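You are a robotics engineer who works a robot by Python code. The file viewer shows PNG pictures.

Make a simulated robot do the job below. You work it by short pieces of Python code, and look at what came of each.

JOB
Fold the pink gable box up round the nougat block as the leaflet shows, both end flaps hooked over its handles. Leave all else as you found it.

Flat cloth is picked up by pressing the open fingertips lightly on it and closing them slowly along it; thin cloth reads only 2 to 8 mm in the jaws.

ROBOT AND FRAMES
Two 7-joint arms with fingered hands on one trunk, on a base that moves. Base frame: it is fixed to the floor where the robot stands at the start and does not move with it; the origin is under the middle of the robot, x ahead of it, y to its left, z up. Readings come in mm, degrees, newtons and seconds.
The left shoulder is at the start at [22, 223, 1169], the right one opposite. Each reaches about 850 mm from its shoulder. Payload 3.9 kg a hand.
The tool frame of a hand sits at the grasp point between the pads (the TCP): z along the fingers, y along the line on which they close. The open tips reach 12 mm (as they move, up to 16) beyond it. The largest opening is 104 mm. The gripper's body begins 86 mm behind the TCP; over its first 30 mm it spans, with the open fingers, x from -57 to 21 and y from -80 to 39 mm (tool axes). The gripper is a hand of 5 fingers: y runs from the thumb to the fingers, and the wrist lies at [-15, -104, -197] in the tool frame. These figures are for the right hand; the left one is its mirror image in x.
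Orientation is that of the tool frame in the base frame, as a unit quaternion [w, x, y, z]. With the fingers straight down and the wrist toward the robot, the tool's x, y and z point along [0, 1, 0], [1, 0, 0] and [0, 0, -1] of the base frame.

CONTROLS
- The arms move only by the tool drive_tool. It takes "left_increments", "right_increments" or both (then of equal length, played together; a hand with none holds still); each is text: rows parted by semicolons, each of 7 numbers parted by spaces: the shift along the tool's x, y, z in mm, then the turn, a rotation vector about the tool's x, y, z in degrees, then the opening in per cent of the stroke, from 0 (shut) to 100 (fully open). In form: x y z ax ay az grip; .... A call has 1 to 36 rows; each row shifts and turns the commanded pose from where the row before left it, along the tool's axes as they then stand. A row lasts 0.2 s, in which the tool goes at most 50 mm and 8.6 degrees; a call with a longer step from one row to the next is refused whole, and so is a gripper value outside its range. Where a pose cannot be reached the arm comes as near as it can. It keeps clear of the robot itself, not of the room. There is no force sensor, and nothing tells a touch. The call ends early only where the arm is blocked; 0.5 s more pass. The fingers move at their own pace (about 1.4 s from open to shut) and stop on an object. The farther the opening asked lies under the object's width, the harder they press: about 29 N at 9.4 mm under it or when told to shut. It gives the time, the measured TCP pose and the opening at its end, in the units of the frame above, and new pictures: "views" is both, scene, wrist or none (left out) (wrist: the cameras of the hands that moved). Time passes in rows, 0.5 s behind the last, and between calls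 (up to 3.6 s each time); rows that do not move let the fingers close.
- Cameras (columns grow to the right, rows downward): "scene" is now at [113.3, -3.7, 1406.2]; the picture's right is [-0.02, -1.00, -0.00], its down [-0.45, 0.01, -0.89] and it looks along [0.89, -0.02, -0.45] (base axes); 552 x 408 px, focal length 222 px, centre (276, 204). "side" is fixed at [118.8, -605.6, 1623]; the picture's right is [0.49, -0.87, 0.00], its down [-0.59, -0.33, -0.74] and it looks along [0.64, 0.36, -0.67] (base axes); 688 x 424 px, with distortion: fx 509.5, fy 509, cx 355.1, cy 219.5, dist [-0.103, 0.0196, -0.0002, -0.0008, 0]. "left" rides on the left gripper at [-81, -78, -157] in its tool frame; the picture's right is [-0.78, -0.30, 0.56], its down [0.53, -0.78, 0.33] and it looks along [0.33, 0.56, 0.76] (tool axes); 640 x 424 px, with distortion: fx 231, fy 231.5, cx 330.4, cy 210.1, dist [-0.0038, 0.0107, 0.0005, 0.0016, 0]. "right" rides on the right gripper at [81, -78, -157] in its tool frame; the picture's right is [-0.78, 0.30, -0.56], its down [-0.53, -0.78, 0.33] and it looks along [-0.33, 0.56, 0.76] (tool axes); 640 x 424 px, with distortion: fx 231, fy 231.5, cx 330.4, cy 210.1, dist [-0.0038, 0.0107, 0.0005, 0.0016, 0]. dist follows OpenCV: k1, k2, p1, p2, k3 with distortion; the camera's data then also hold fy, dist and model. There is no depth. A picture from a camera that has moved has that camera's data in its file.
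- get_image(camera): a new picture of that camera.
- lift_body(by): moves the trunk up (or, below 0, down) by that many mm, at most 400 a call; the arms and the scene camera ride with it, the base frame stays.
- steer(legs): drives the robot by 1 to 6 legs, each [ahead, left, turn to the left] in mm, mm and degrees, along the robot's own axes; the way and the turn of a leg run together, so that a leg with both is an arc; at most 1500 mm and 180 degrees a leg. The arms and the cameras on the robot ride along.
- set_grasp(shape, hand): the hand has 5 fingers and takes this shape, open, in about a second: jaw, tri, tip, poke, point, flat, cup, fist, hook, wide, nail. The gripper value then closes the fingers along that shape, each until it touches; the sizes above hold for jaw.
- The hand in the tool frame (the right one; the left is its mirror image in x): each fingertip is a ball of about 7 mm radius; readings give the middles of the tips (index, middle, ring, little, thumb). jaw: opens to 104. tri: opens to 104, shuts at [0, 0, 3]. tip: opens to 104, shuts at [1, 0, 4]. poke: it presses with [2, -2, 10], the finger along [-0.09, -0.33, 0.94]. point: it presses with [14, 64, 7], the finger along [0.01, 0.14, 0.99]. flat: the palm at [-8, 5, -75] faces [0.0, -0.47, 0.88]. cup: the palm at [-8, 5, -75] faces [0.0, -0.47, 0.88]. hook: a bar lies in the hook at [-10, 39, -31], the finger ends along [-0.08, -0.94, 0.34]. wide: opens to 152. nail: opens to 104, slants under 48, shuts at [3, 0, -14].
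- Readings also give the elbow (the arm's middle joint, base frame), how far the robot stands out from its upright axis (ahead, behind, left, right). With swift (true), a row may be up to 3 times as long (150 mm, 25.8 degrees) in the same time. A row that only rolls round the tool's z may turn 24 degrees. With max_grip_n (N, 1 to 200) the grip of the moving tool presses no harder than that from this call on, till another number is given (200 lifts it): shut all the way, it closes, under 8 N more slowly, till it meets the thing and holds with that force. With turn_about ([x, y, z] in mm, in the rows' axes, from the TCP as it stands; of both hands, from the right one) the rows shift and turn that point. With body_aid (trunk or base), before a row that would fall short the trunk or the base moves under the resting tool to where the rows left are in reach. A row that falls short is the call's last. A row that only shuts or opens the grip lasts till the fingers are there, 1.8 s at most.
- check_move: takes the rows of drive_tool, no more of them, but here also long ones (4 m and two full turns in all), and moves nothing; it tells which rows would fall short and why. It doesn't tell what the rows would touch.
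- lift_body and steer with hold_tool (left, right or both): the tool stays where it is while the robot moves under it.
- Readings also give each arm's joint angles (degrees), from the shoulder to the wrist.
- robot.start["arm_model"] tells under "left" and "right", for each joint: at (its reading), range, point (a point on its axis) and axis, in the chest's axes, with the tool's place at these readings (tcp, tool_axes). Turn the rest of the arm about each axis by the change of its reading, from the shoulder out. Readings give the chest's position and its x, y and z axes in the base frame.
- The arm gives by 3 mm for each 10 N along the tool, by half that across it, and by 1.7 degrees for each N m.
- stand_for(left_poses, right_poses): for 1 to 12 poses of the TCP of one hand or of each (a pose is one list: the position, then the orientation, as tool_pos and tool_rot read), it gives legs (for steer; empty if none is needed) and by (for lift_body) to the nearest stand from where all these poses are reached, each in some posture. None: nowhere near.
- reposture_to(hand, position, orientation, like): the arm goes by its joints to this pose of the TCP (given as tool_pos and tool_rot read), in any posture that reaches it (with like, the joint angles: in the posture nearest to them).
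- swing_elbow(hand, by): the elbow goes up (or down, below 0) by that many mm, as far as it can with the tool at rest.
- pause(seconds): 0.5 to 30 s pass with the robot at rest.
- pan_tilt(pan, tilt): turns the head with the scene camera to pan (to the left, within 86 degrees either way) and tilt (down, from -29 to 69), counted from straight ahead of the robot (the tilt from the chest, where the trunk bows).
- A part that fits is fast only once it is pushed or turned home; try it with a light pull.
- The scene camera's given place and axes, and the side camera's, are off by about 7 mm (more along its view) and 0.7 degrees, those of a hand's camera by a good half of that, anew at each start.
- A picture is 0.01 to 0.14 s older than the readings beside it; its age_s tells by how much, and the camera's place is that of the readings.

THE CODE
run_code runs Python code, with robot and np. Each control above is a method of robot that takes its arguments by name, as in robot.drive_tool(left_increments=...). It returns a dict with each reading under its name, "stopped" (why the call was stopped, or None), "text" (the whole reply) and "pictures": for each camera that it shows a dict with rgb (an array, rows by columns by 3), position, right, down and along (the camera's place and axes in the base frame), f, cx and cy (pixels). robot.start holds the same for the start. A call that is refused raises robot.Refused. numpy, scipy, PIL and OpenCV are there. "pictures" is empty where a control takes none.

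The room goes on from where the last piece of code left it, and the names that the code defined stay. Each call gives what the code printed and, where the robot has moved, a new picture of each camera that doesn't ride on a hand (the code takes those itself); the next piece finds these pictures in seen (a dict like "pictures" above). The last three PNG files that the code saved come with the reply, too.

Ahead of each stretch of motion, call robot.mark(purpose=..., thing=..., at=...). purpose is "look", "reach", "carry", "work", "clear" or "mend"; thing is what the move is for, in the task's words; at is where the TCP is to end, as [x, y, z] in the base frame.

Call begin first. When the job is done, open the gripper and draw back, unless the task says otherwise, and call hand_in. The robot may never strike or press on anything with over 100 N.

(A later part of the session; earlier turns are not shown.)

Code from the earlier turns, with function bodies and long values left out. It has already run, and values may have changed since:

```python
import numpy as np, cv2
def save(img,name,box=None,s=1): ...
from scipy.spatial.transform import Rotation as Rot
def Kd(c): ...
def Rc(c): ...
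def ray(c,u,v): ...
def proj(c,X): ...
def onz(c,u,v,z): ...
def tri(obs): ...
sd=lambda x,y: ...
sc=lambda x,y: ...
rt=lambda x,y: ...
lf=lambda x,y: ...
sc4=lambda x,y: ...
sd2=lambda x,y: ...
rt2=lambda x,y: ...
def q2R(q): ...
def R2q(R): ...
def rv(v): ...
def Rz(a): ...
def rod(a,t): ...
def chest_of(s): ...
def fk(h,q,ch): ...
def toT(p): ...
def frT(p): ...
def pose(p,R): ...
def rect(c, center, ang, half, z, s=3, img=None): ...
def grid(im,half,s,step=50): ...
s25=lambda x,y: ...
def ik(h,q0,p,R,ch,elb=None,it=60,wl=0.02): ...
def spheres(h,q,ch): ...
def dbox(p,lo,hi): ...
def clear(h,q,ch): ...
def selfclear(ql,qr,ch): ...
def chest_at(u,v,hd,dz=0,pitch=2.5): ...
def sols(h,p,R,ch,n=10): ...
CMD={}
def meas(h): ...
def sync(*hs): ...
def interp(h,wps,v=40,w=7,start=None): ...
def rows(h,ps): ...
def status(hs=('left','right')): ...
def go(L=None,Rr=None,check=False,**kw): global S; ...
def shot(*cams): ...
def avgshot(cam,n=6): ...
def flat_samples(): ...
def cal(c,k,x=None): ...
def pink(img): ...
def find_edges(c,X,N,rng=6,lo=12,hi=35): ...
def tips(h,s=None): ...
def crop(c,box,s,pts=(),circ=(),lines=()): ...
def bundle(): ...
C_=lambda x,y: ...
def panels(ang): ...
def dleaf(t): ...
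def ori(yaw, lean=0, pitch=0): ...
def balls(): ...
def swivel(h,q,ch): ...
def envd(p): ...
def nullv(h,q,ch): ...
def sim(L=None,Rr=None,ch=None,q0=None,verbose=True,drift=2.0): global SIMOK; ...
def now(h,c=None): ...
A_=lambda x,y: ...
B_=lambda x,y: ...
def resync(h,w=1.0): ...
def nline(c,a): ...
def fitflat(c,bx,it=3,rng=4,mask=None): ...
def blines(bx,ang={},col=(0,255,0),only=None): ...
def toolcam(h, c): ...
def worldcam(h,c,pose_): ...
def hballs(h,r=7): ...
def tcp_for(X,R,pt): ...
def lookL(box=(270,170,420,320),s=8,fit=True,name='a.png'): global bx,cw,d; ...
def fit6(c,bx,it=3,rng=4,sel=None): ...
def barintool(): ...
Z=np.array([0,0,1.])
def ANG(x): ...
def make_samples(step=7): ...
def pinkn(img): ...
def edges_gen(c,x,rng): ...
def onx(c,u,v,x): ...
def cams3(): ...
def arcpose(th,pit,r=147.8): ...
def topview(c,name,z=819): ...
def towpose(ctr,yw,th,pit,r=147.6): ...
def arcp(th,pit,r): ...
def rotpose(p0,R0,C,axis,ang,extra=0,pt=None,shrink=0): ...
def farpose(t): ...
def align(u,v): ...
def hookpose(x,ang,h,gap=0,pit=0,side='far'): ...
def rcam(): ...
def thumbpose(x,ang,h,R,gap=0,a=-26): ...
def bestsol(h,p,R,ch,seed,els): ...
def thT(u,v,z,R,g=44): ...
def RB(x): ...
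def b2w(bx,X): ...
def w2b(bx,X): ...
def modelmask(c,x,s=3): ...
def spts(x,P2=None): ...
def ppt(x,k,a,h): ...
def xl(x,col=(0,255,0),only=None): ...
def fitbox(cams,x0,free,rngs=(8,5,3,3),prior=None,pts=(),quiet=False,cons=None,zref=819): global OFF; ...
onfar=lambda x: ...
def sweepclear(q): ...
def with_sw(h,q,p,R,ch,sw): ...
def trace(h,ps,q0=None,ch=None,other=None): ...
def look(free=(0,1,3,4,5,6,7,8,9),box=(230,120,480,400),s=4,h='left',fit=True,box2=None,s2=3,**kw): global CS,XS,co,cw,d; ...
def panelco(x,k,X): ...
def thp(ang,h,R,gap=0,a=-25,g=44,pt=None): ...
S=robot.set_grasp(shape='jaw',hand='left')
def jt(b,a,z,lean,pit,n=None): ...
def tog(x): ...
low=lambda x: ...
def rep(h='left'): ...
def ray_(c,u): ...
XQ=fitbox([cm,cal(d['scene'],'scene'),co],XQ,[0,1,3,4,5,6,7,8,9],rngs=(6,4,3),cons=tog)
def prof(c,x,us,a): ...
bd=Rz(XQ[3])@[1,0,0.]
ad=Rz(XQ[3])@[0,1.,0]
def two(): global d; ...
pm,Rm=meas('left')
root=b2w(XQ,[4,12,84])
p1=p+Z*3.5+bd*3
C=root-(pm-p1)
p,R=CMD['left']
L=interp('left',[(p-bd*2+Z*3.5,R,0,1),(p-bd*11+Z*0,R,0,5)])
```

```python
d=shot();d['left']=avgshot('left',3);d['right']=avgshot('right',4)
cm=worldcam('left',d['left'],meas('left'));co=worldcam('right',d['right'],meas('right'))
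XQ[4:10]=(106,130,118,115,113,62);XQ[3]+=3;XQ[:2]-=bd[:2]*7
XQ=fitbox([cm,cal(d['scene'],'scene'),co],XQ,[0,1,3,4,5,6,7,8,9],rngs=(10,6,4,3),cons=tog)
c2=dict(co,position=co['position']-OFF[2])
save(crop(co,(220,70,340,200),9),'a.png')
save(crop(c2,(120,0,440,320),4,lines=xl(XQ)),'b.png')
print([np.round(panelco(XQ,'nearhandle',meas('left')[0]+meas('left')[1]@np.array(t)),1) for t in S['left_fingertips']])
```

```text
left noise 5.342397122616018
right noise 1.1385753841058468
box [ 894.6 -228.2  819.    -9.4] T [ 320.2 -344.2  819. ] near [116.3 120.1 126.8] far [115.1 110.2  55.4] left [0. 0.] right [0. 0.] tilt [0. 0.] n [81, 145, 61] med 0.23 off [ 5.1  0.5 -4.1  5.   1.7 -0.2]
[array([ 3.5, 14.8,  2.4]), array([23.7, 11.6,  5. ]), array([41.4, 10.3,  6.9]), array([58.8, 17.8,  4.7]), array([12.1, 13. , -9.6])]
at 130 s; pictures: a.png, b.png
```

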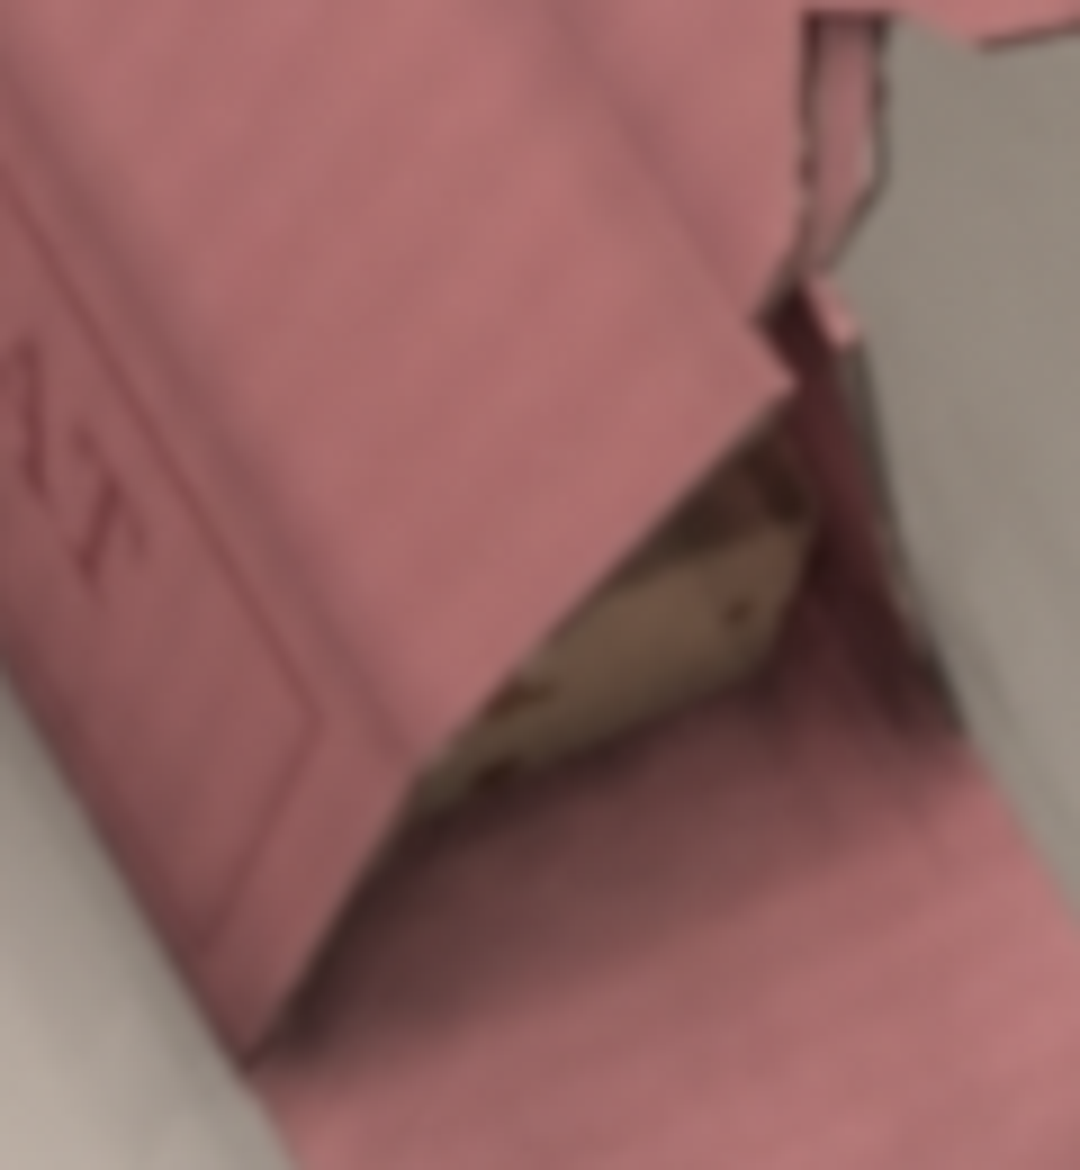

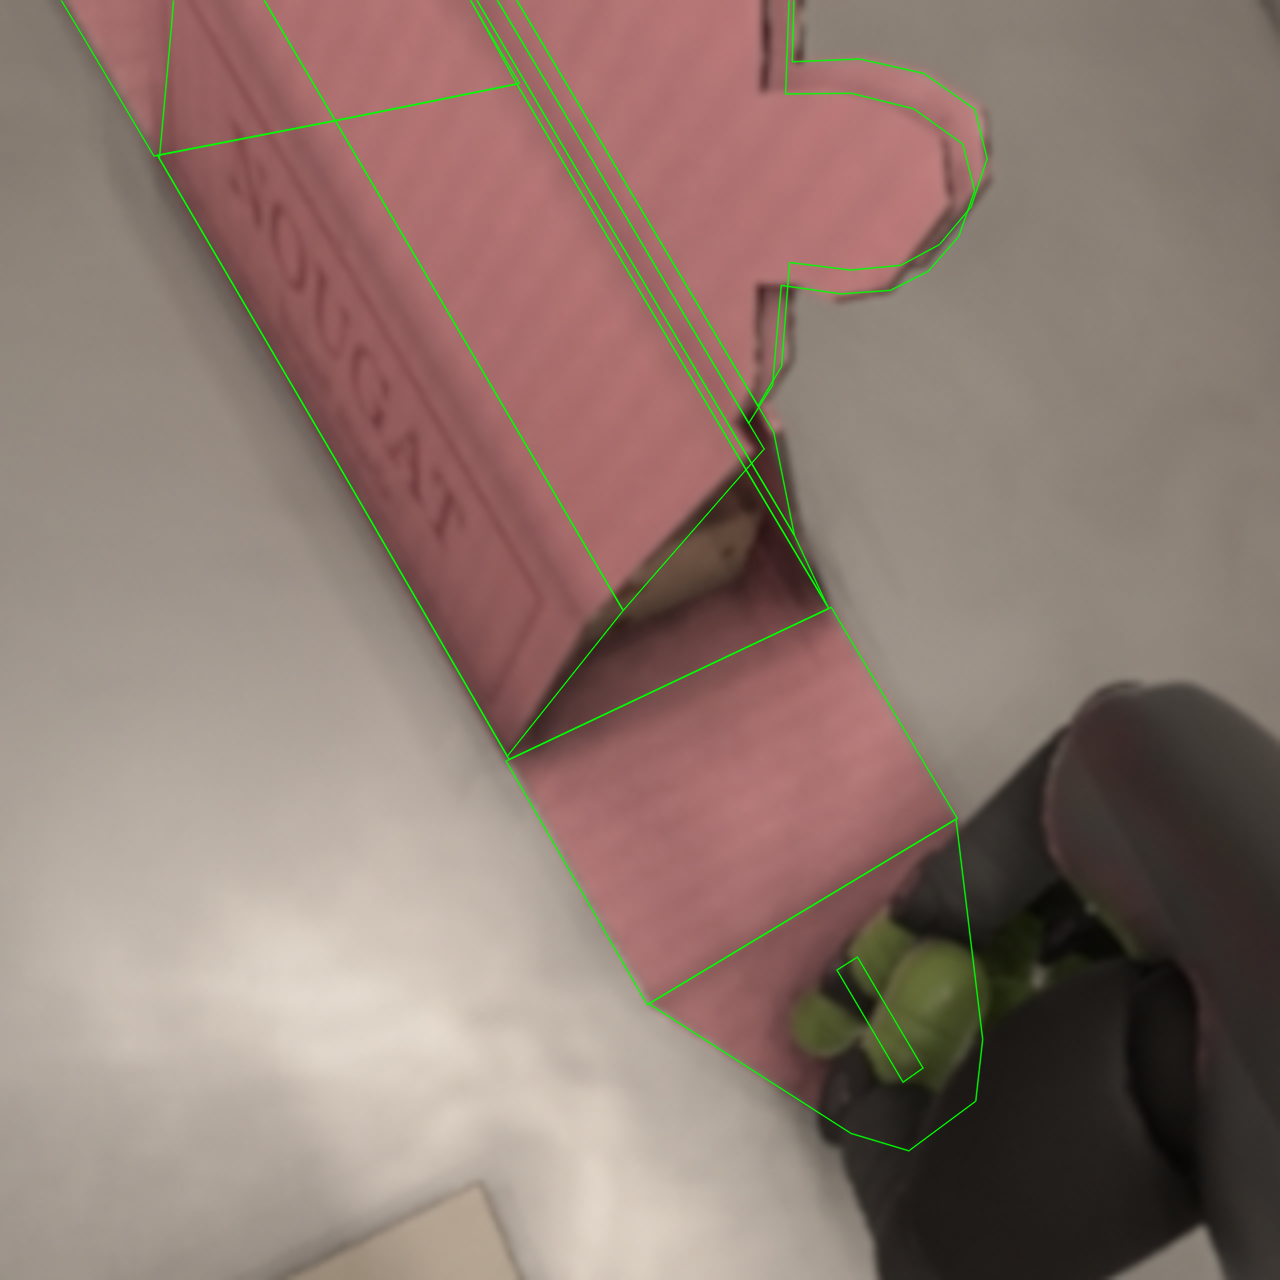

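```python
p,R=CMD['left'];bd=Rz(XQ[3])@[1,0,0.];ad=Rz(XQ[3])@[0,1.,0]
L=interp('left',[(p-bd*1+Z*0,rv(ad*3)@Rz(1.5)@R,0,2),(p-bd*9-Z*5,rv(ad*6)@Rz(3)@R,0,4)])
pr,Rr_=CMD['right'];Rr=interp('right',[(pr+Z*30,Rr_,100,2)])
sim(L,Rr,drift=0)
go(L,Rr);print(S['left_fingertips']);two()
```

```text
sim left min clear (93, 'hand', 'table') row 5 ikerr 0 q [  31.2   17.7  -18.4   94.    35.4 -105.5   35.7] sw 25 elbT [  52.6 -174.5  989.6]
 sim right min clear (30, 'fore', 'leaf') row 0 ikerr 0 q [  89.3   18.3 -122.2   85.2  -90.6   34.3 -142.5] sw 115 elbT [ 190.6 -800.7 1234.5]
 sim self (88, 'cam', 'cam', 1)
t 131.3 stopped None chest [388.0, -273.5, 1249.6] base [413.9, -282.9, -11.9]
left T [ 316.6 -329.5  909.3] err [3.3 1.1 9.2] rerr [-0.1 -0.7 -0.7] open 6.5 q [32.1, 18.1, -18.0, 94.2, 36.1, -106.0, 34.9] elbT [  58.3 -173.4  997.1] (102, 'hand', 'table')
right T [ 314.3 -501.2  860.3] err [ 1.2 -0.4 -0.8] rerr [-0.1 -0.1  0.1] open 0.0 q [89.3, 17.7, -122.5, 84.8, -90.6, 34.1, -142.1] elbT [ 189.5 -799.6 1232.9] (37, 'fore', 'leaf')
[[-10.1, 8.0, 2.7], [9.9, 7.6, 2.1], [27.6, 9.5, -0.5], [42.7, 8.0, -11.5], [-3.0, -4.9, 0.5]]
at 131 s; pictures: scene, side, a.png
```

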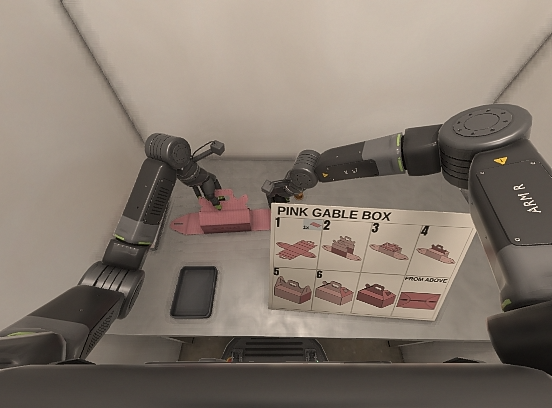

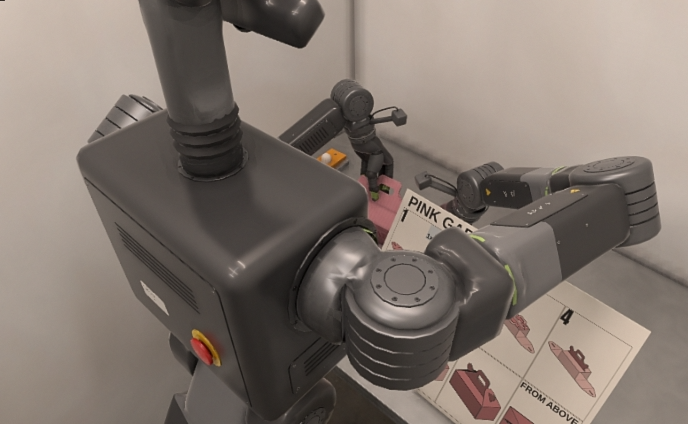

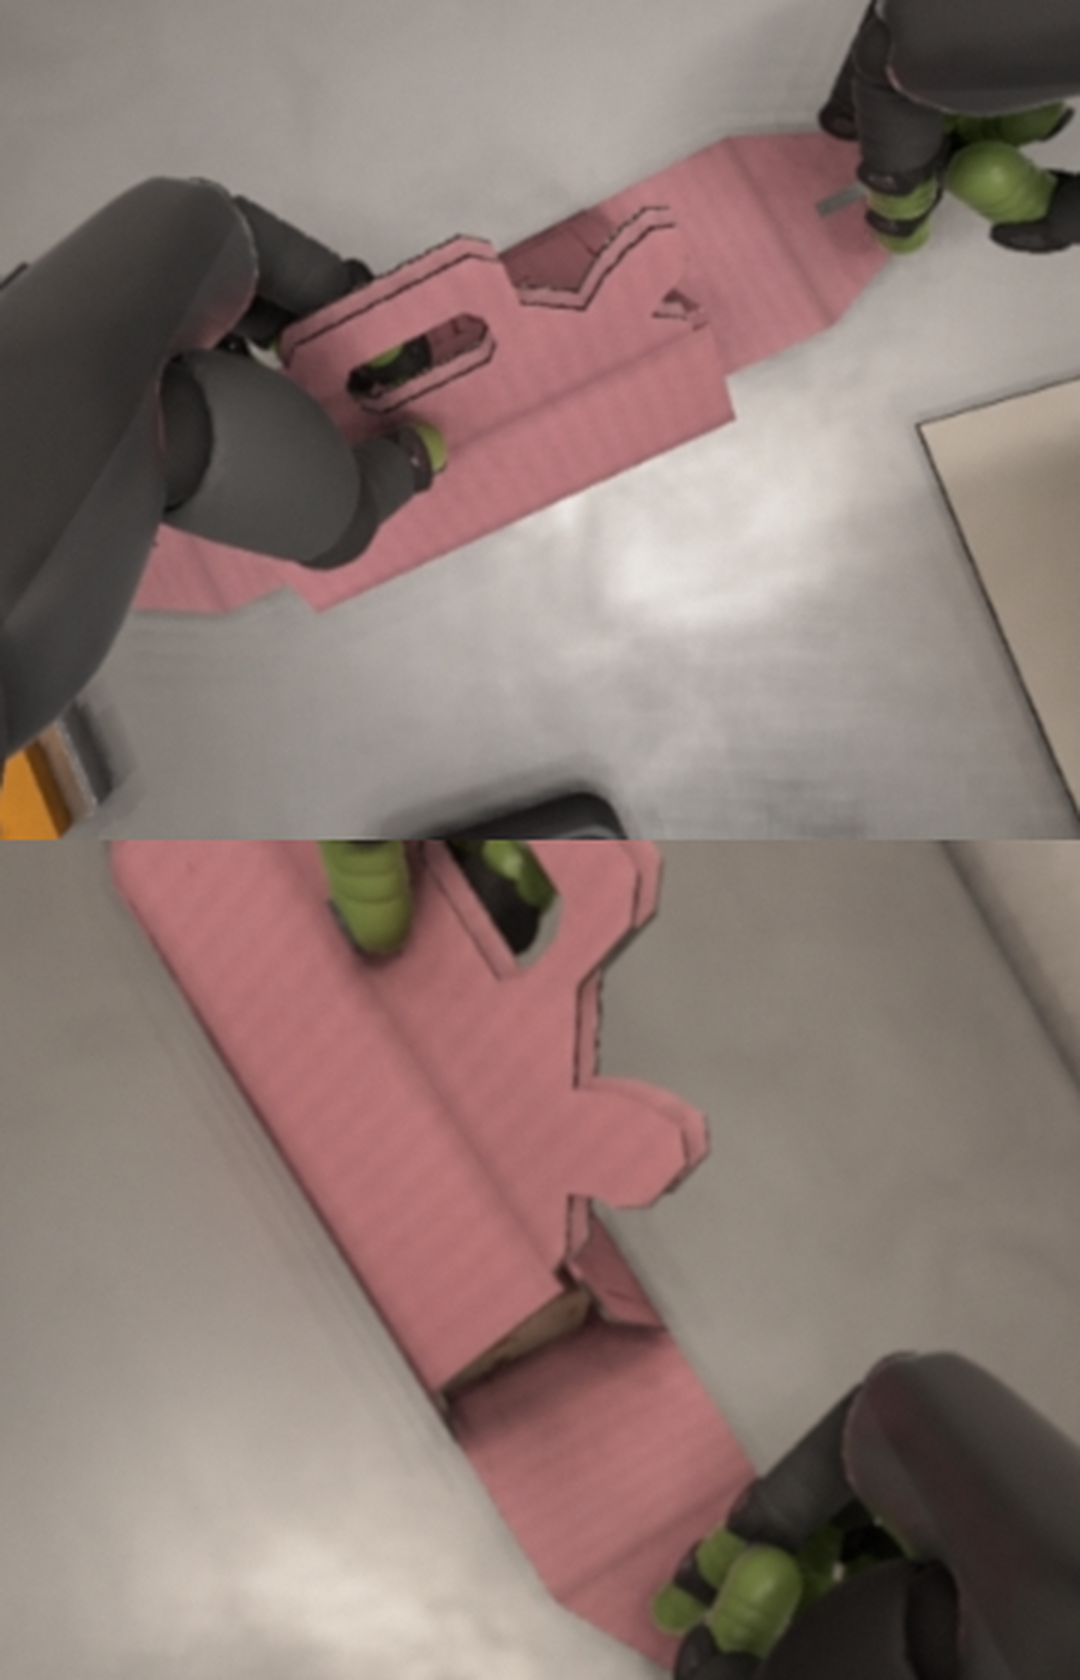

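```python
d=shot();d['left']=avgshot('left',3);d['right']=avgshot('right',4)
cm=worldcam('left',d['left'],meas('left'));co=worldcam('right',d['right'],meas('right'))
XQ[4:10]=(93,142,122,130,105,58);XQ[3]+=1
XQ=fitbox([cm,cal(d['scene'],'scene'),co],XQ,[0,1,3,4,5,6,7,8,9],rngs=(10,6,4,3),cons=tog)
c2=dict(co,position=co['position']-OFF[2])
save(crop(co,(220,100,340,230),9),'a.png')
save(crop(c2,(120,0,440,320),4,lines=xl(XQ)),'b.png')
save(crop(cm,(200,100,560,380),4,lines=xl(XQ)),'c.png')
print([np.round(panelco(XQ,'nearhandle',meas('left')[0]+meas('left')[1]@np.array(t)),1) for t in S['left_fingertips']])
print([np.round(w2b(XQ,ppt(XQ,k,0,hh)),1)[[0,2]] for hh in (0,36) for k in ('nearhandle','farhandle')],w2b(XQ,meas('left')[0]))
```

```text
left noise 4.116846570418756
right noise 1.0928008773964706
box [ 892.9 -228.1  819.    -8.1] T [ 318.5 -344.4  819. ] near [ 86.6 144.1 135.8] far [129.2 109.7  45.7] left [0. 0.] right [0. 0.] tilt [0. 0.] n [89, 107, 70] med 0.16 off [ 4.4 -1.1 -3.2  4.   0.9 -0.2]
[array([ 4.4, 18.5,  6.2]), array([23.9, 14.3,  7.5]), array([41.7, 13.1, 10.2]), array([59.1, 19.4,  7.1]), array([12.1, 15.3, -6.1])]
[array([-11.8,  77.9]), array([-6.9, 80. ]), array([ 14., 103.]), array([ 18.2, 105.7])] [-0.9 15.  90.3]
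at 131 s; pictures: a.png, b.png, c.png
```

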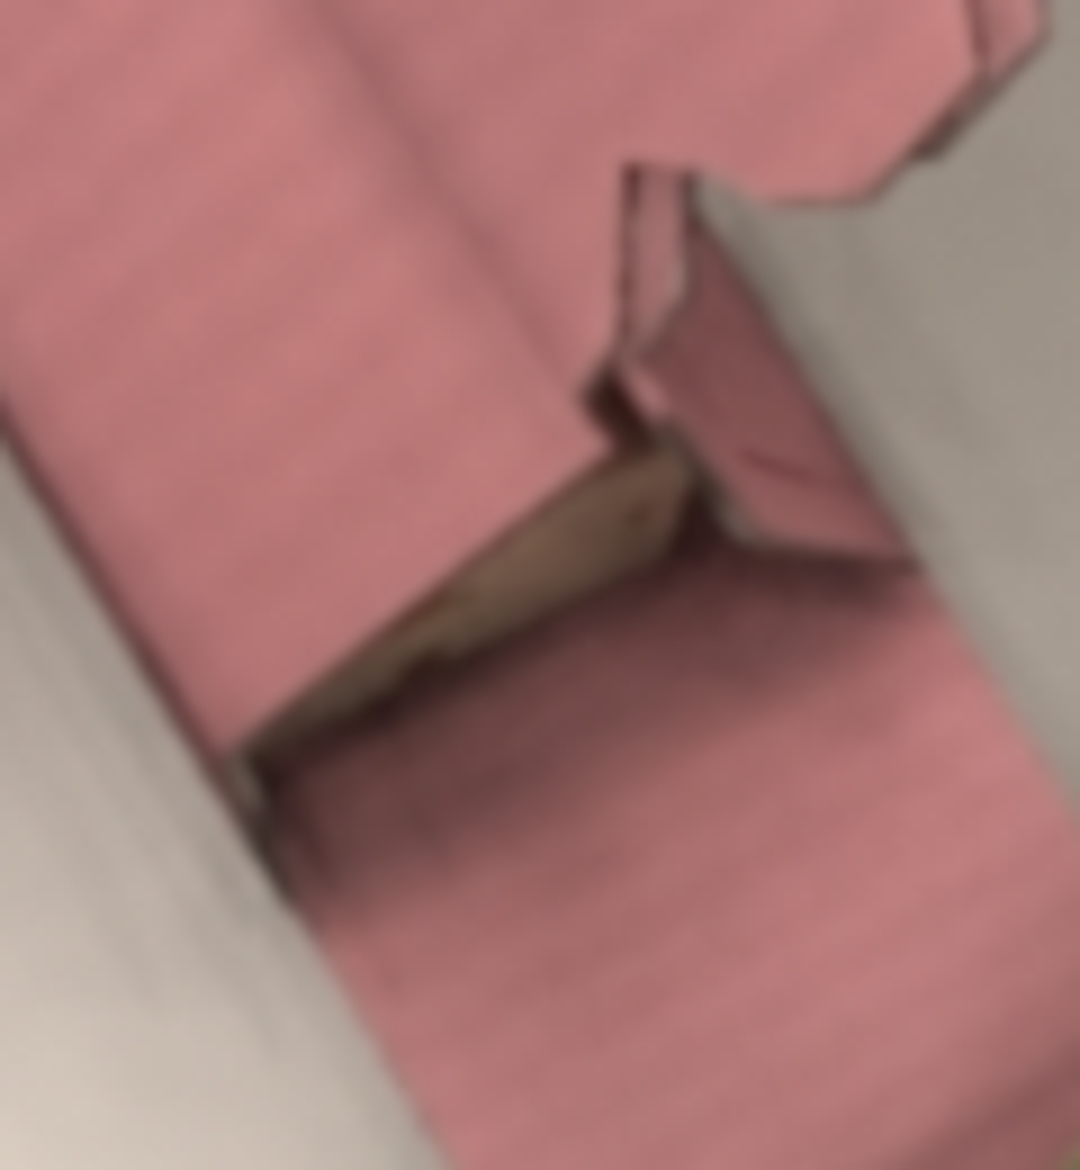

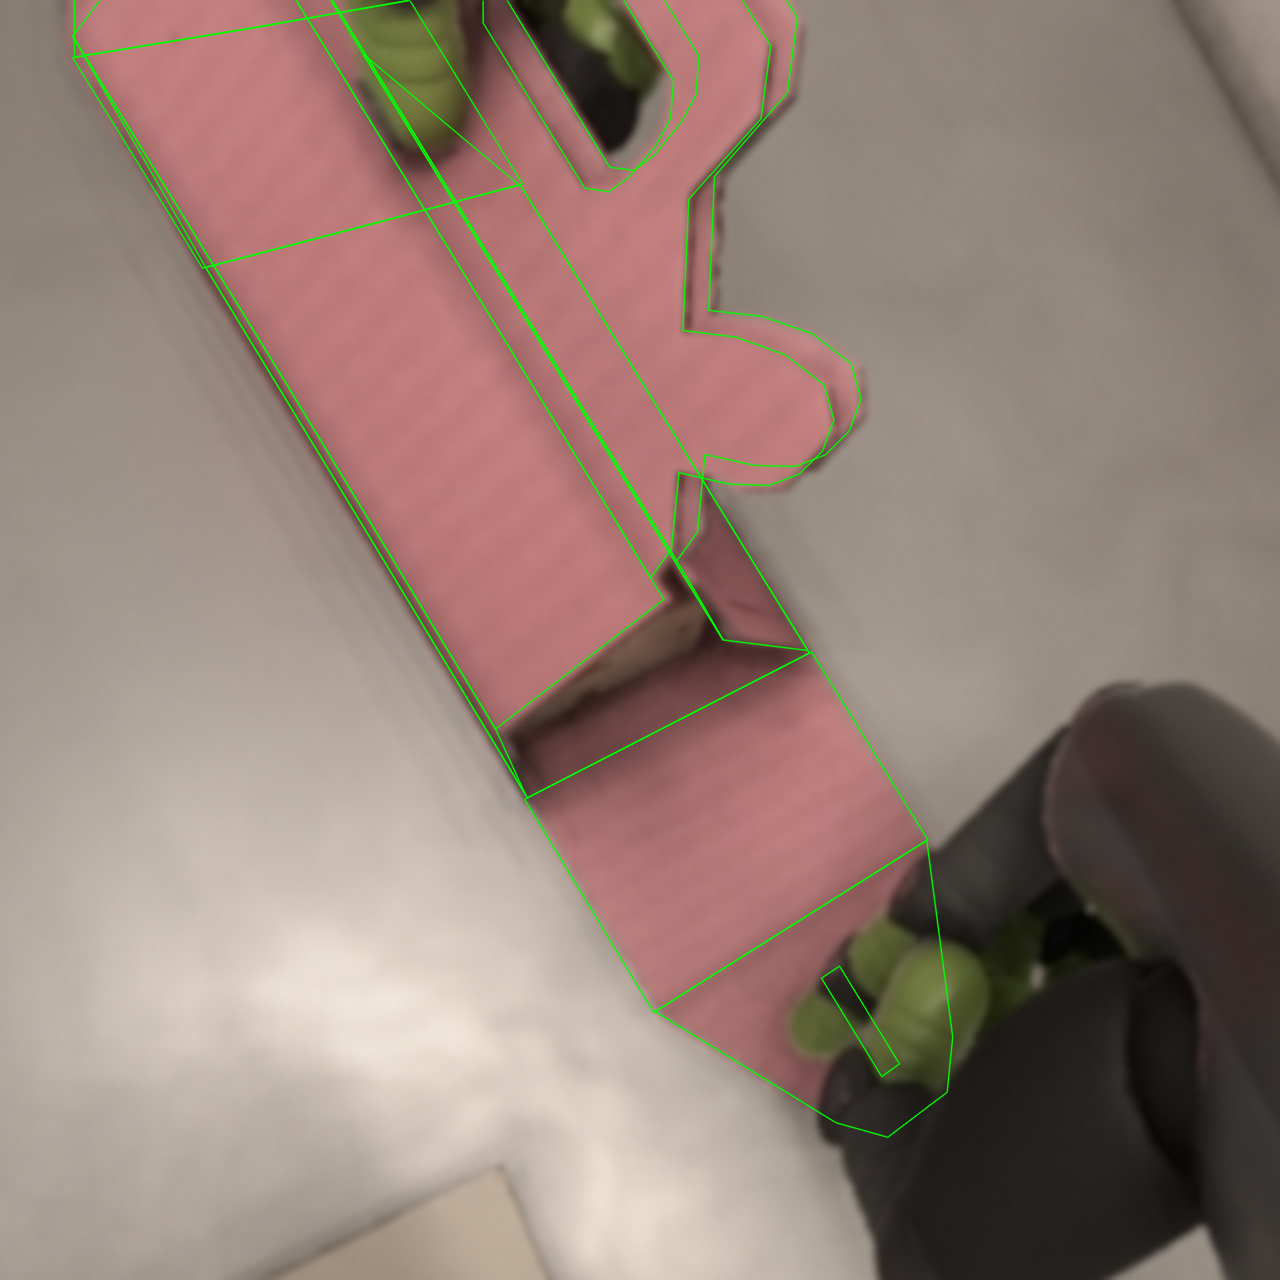

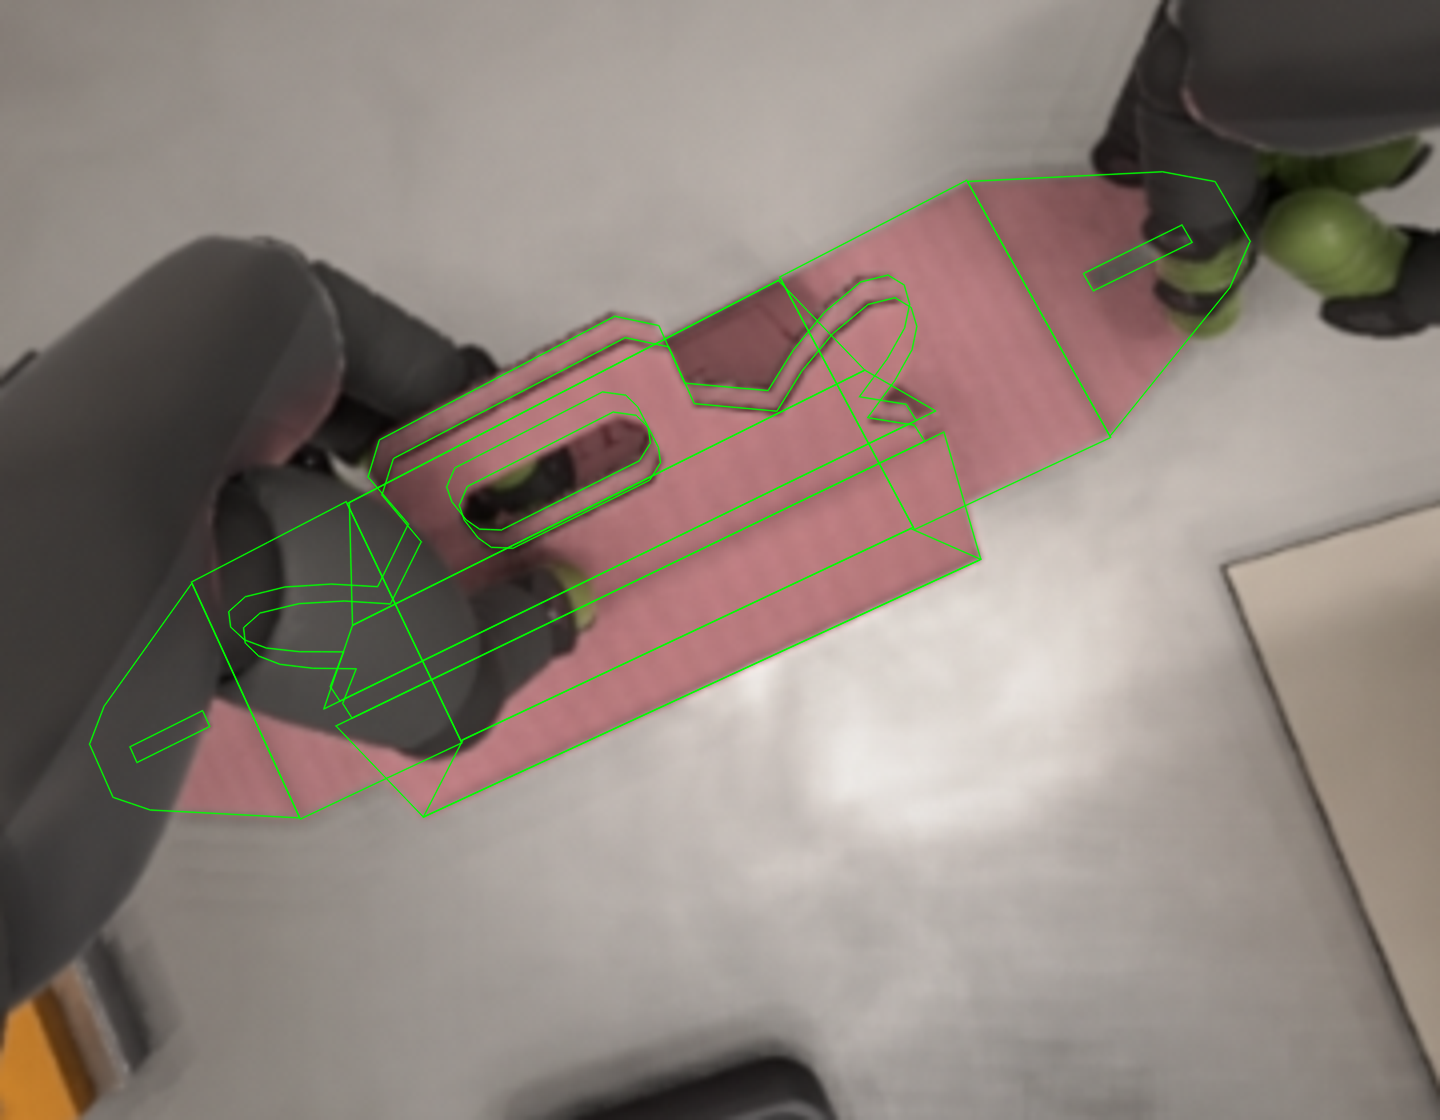

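```python
XB=XQ.copy();Y0=-8.6
def rk(root,t,pit,load=2.5,a=14,h=14,lean=15,x=None):
    x=XB if x is None else x
    R=ori(Y0,lean,pit);pin=b2w(x,[root[0]+h*np.sin(np.radians(t)),a,root[1]+h*np.cos(np.radians(t))-load])
    return (pin-R@[0,1.7,1.3],R,0)
print(np.degrees(Rot.from_matrix(CMD['left'][1]@ori(Y0,15,-30).T).as_rotvec()),w2b(XB,CMD['left'][0]))
L=[rk((-10.5,79),45,-29,4)]
for s_ in np.linspace(0,1,10)[1:]:
    L.append(rk((-10,79.3),45-65*s_,-29+66*s_,3))
print([np.round(w2b(XB,p),1) for p,R,g in L])
sim(L,drift=0)
if SIMOK>15:
    go(L);print(S['left_fingertips']);two()
```

```text
[2.1 0.9 7.3] [-4.  13.5 81.1]
[array([-1.5, 14.5, 86.8]), array([-2.5, 14.5, 89.1]), array([-4.2, 14.4, 90. ]), array([-6. , 14.4, 90.6]), array([-7.8, 14.3, 91. ]), array([-9.7, 14.3, 91.2]), array([-11.6,  14.2,  91.1]), array([-13.4,  14.2,  90.8]), array([-15.2,  14.1,  90.2]), array([-16.9,  14. ,  89.5])]
 sim left min clear (65, 'cam', 'leaf') row 9 ikerr 0 q [-13.3  12.2 -15.2 122.3 -24.  -36.6  47.6] sw 12 elbT [-182.8 -206.   932.5]
 sim self (65, 'cam', 'cam', 4)
t 133.9 stopped None chest [388.2, -273.3, 1249.9] base [414.0, -282.9, -11.9]
left T [ 299.  -330.3  914.1] err [-1.4  1.5  5.6] rerr [ 0.7 -0.4 -0.5] open 6.0 q [-13.5, 12.9, -15.1, 123.7, -23.2, -37.3, 46.6] elbT [-185.  -203.1  931.4] (68, 'cam', 'leaf')
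[[-7.2, 9.3, 2.8], [9.9, 7.6, 2.1], [27.9, 7.8, -0.3], [41.8, 8.1, -13.4], [-2.9, -2.8, 0.0]]
at 134 s; pictures: scene, side, a.png
```

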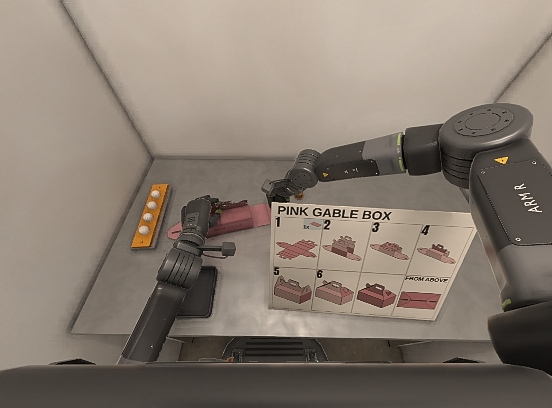

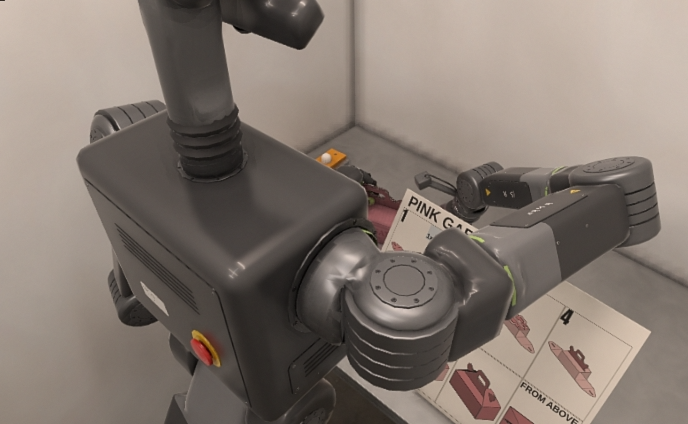

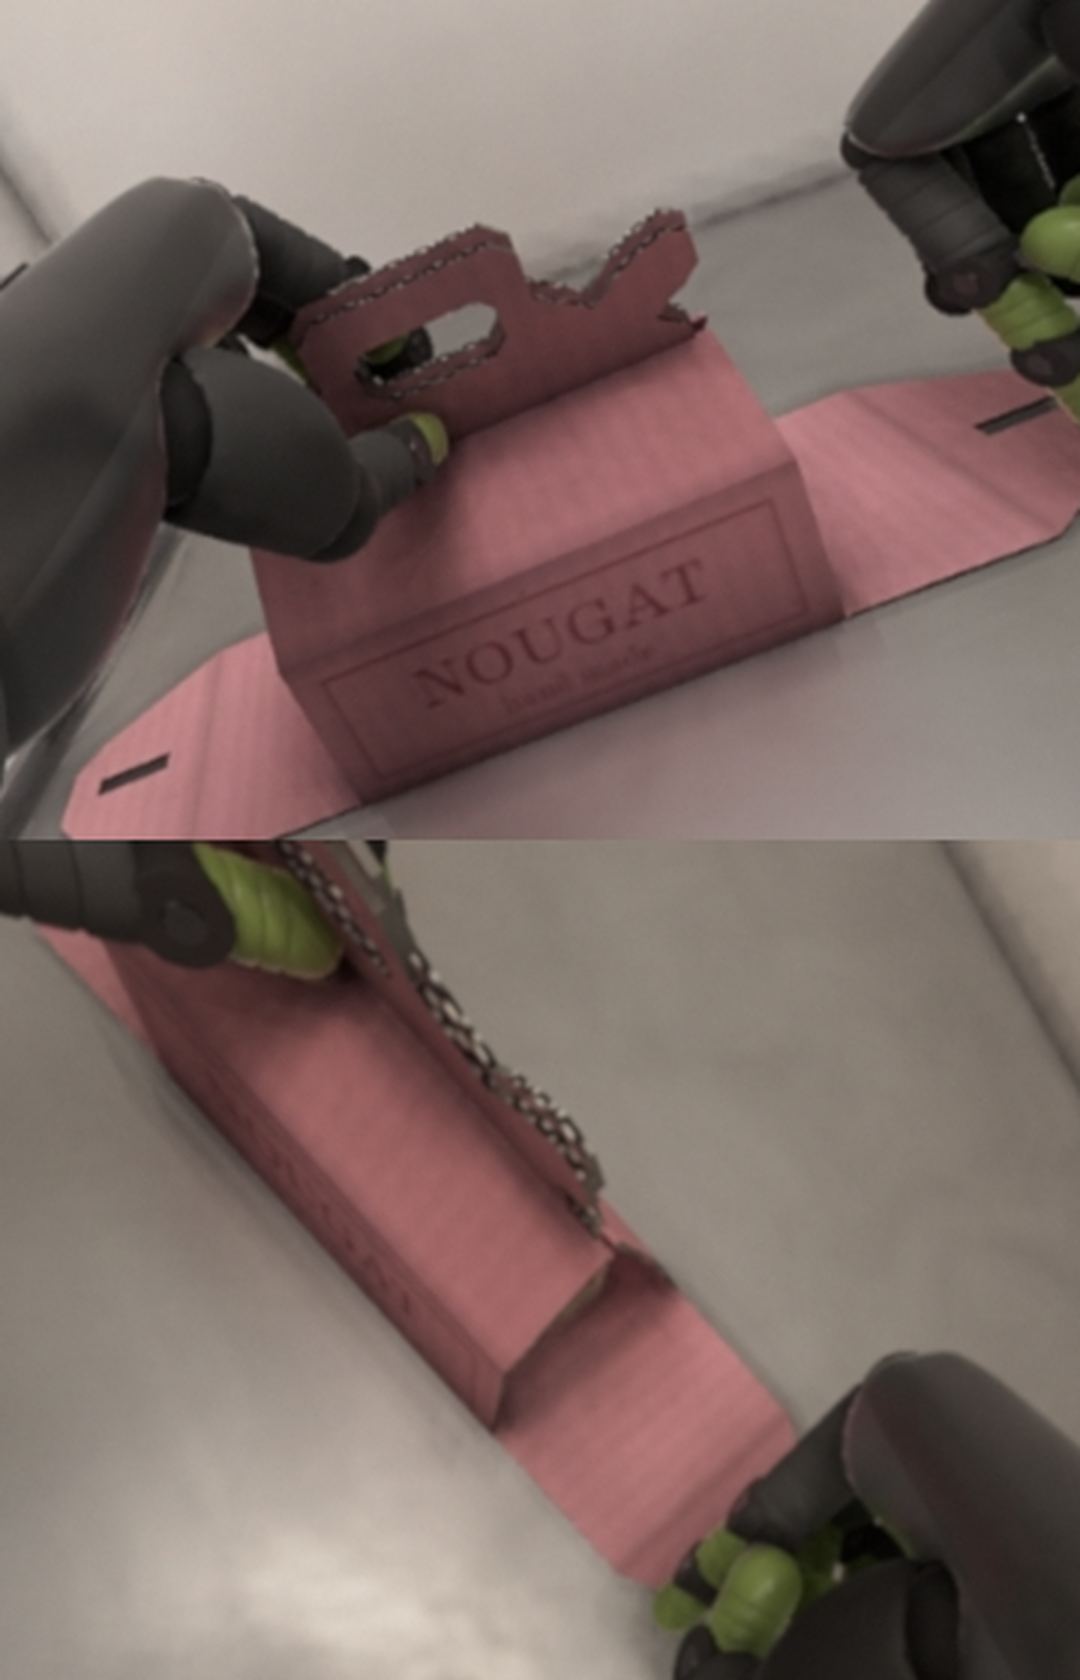

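```python
def lookM(free=(0,1,3,4,5,6,7,8,9),b1=(200,100,560,400),b2=(100,0,420,320),rngs=(10,6,4,3),h='left',cons=tog,pts=(),s1=4,s2=4,new=True,**kw):
    global d,cm,co,c2,XQ
    o='right' if h=='left' else 'left'
    if new:
        d=shot();d[h]=avgshot(h,3);d[o]=avgshot(o,3)
        cm=worldcam(h,d[h],meas(h));co=worldcam(o,d[o],meas(o))
    XQ=fitbox([cm,cal(d['scene'],'scene'),co],XQ,free,rngs=rngs,cons=cons,pts=pts,**kw)
    c2=dict(co,position=co['position']-OFF[2])
    save(crop(cm,b1,s1,lines=xl(XQ)),'a.png');save(crop(c2,b2,s2,lines=xl(XQ)),'b.png')
    print('balls',[np.round(panelco(XQ,'nearhandle',meas(h)[0]+meas(h)[1]@np.array(t)),1) for t in S[h+'_fingertips']])
    print('roots/ears',[np.round(w2b(XQ,ppt(XQ,k,0,hh)),1)[[0,2]] for hh in (0,36) for k in ('nearhandle','farhandle')],'tcp',w2b(XQ,meas(h)[0]))
XQ[4:10]=(92,140,80,120,124,100);XQ[3]=6;XQ[:2]=frT([311,-343,0])[:2]
lookM(rngs=(16,12,8,5,3))
```

```text
left noise 3.815176345199649
right noise 2.6645617497413525
box [ 893.8 -226.7  819.     1.9] T [ 319.  -342.8  819. ] near [ 95.7 126.2  71.6] far [121.6 121.7 109.4] left [0. 0.] right [0. 0.] tilt [0. 0.] n [52, 58, 59] med 0.33 off [-0.5  0.5  0.5 -1.9  1.5  6. ]
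balls [array([ 9.2, 11.8,  7.4]), array([25.7,  7. ,  7.3]), array([43.5,  3.9,  8.6]), array([60.8, 11.8,  6.5]), array([14.2,  9.5, -4.5])]
roots/ears [array([-12. ,  86.6]), array([-8.6, 80.5]), array([-23.3, 120.8]), array([-20.6, 114.5])] tcp [-16.4  16.9  95.1]
at 134 s; pictures: a.png, b.png
```

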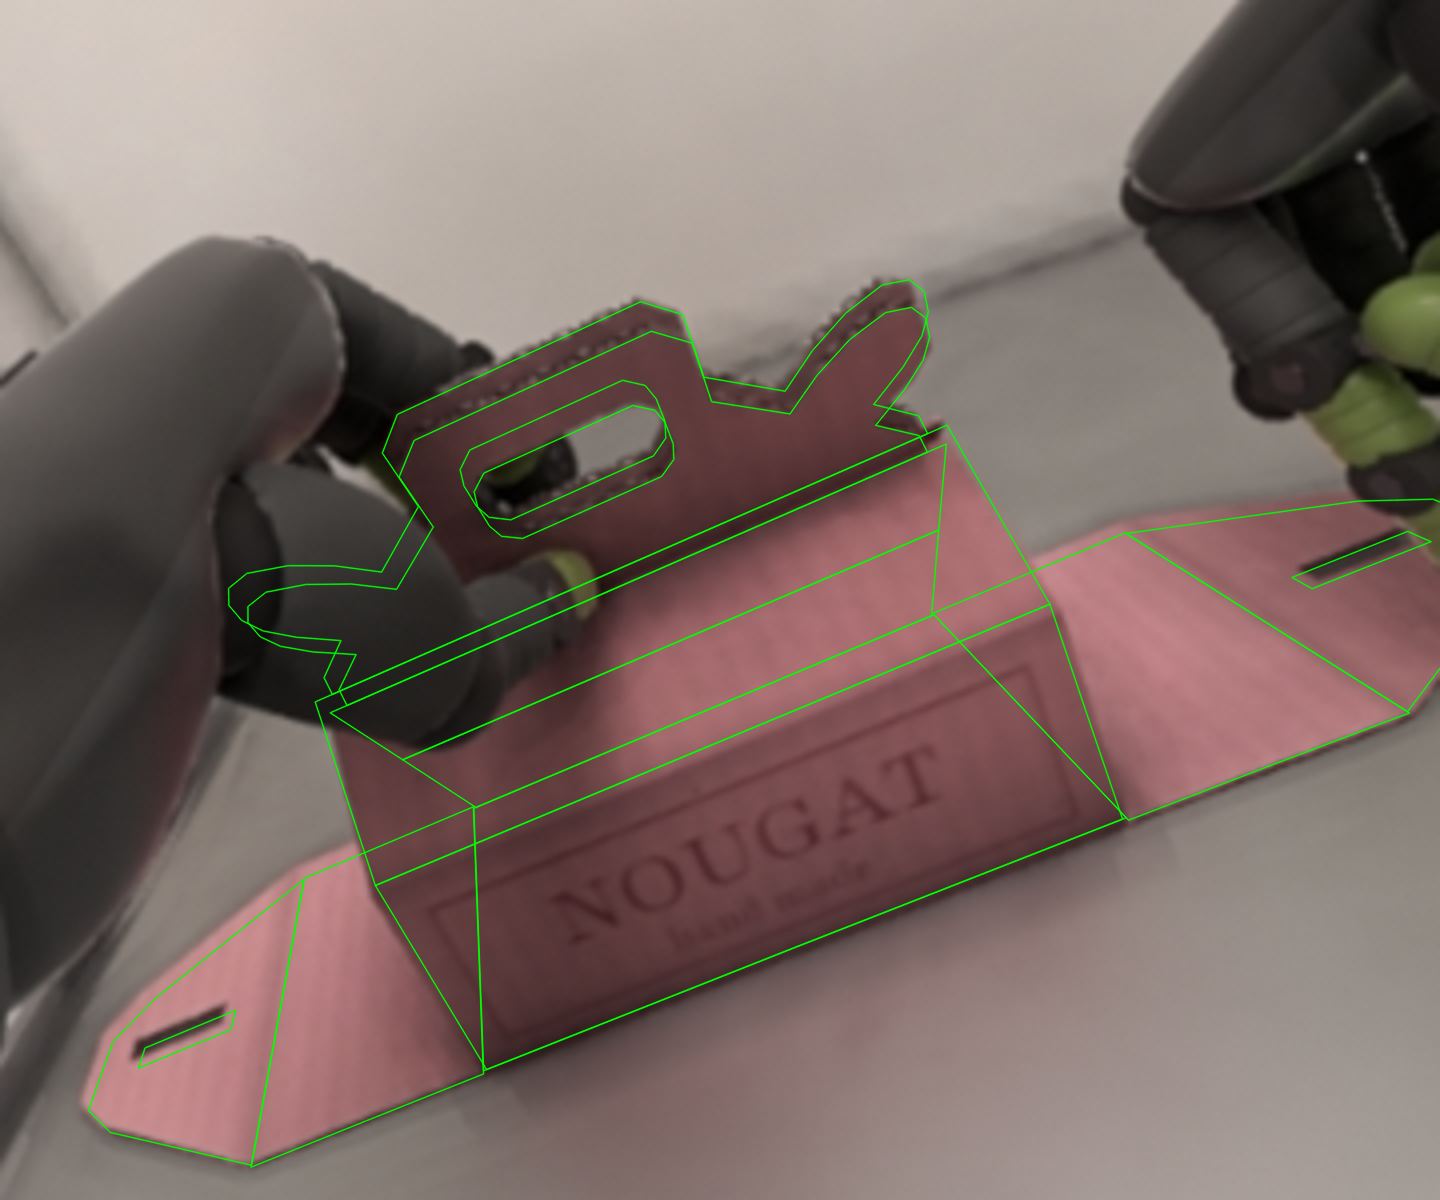

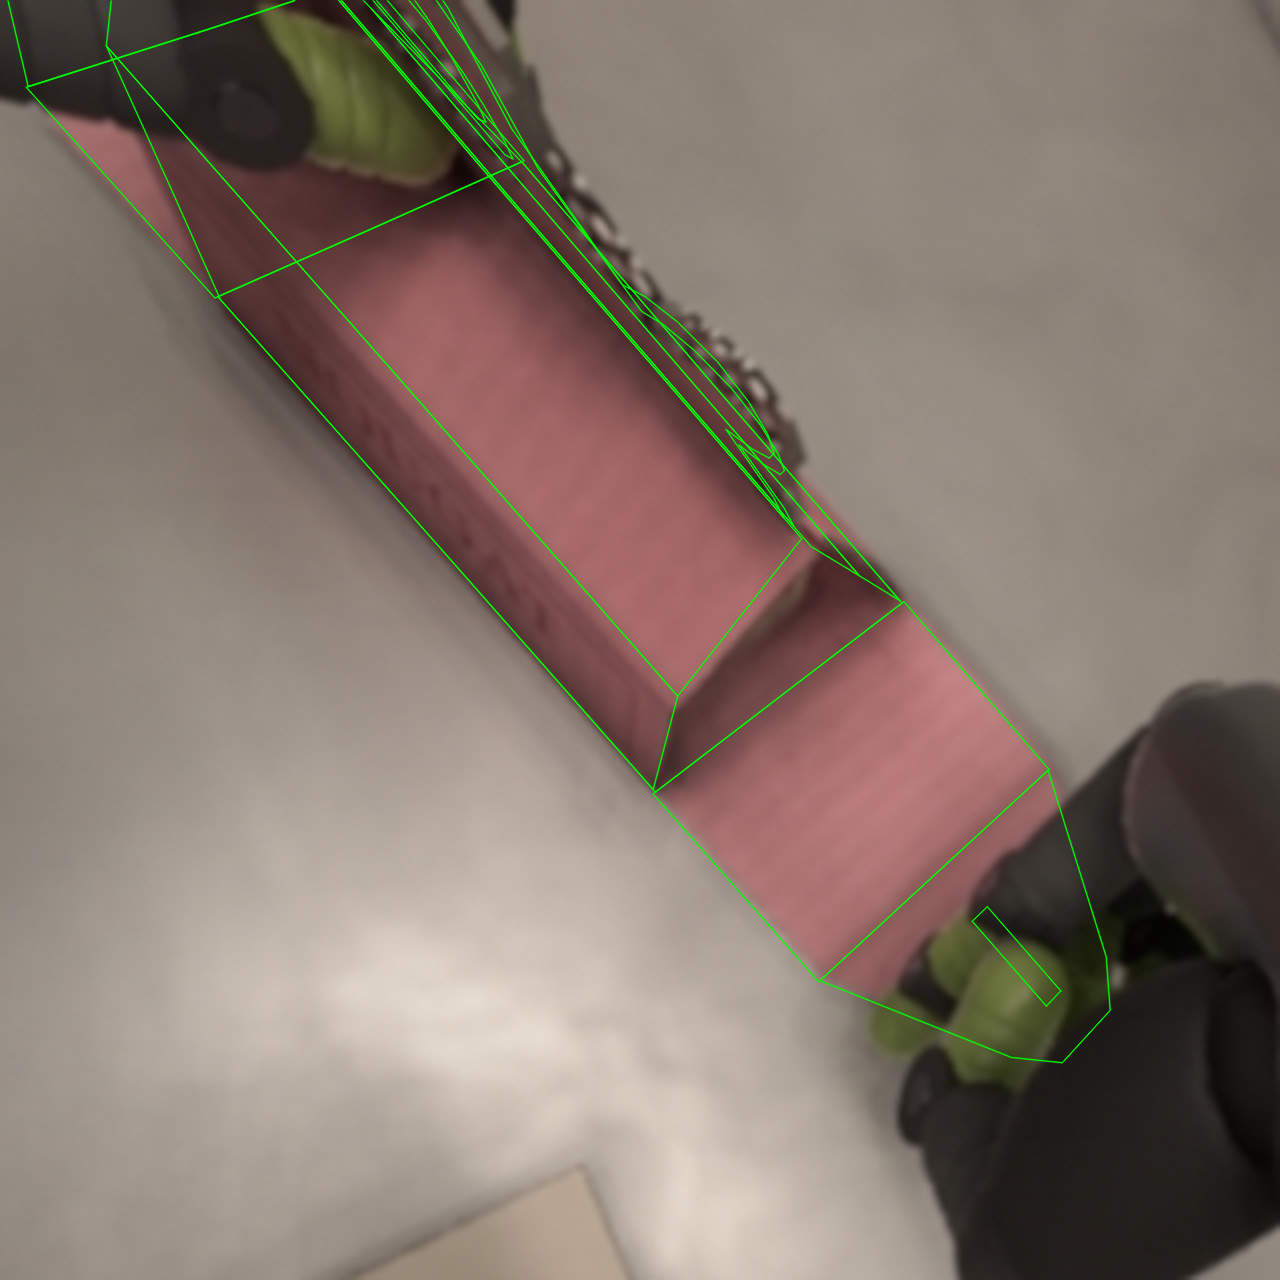

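```python
save(crop(co,(270,100,350,170),14),'a.png')
```

```text
at 134 s; pictures: a.png
```

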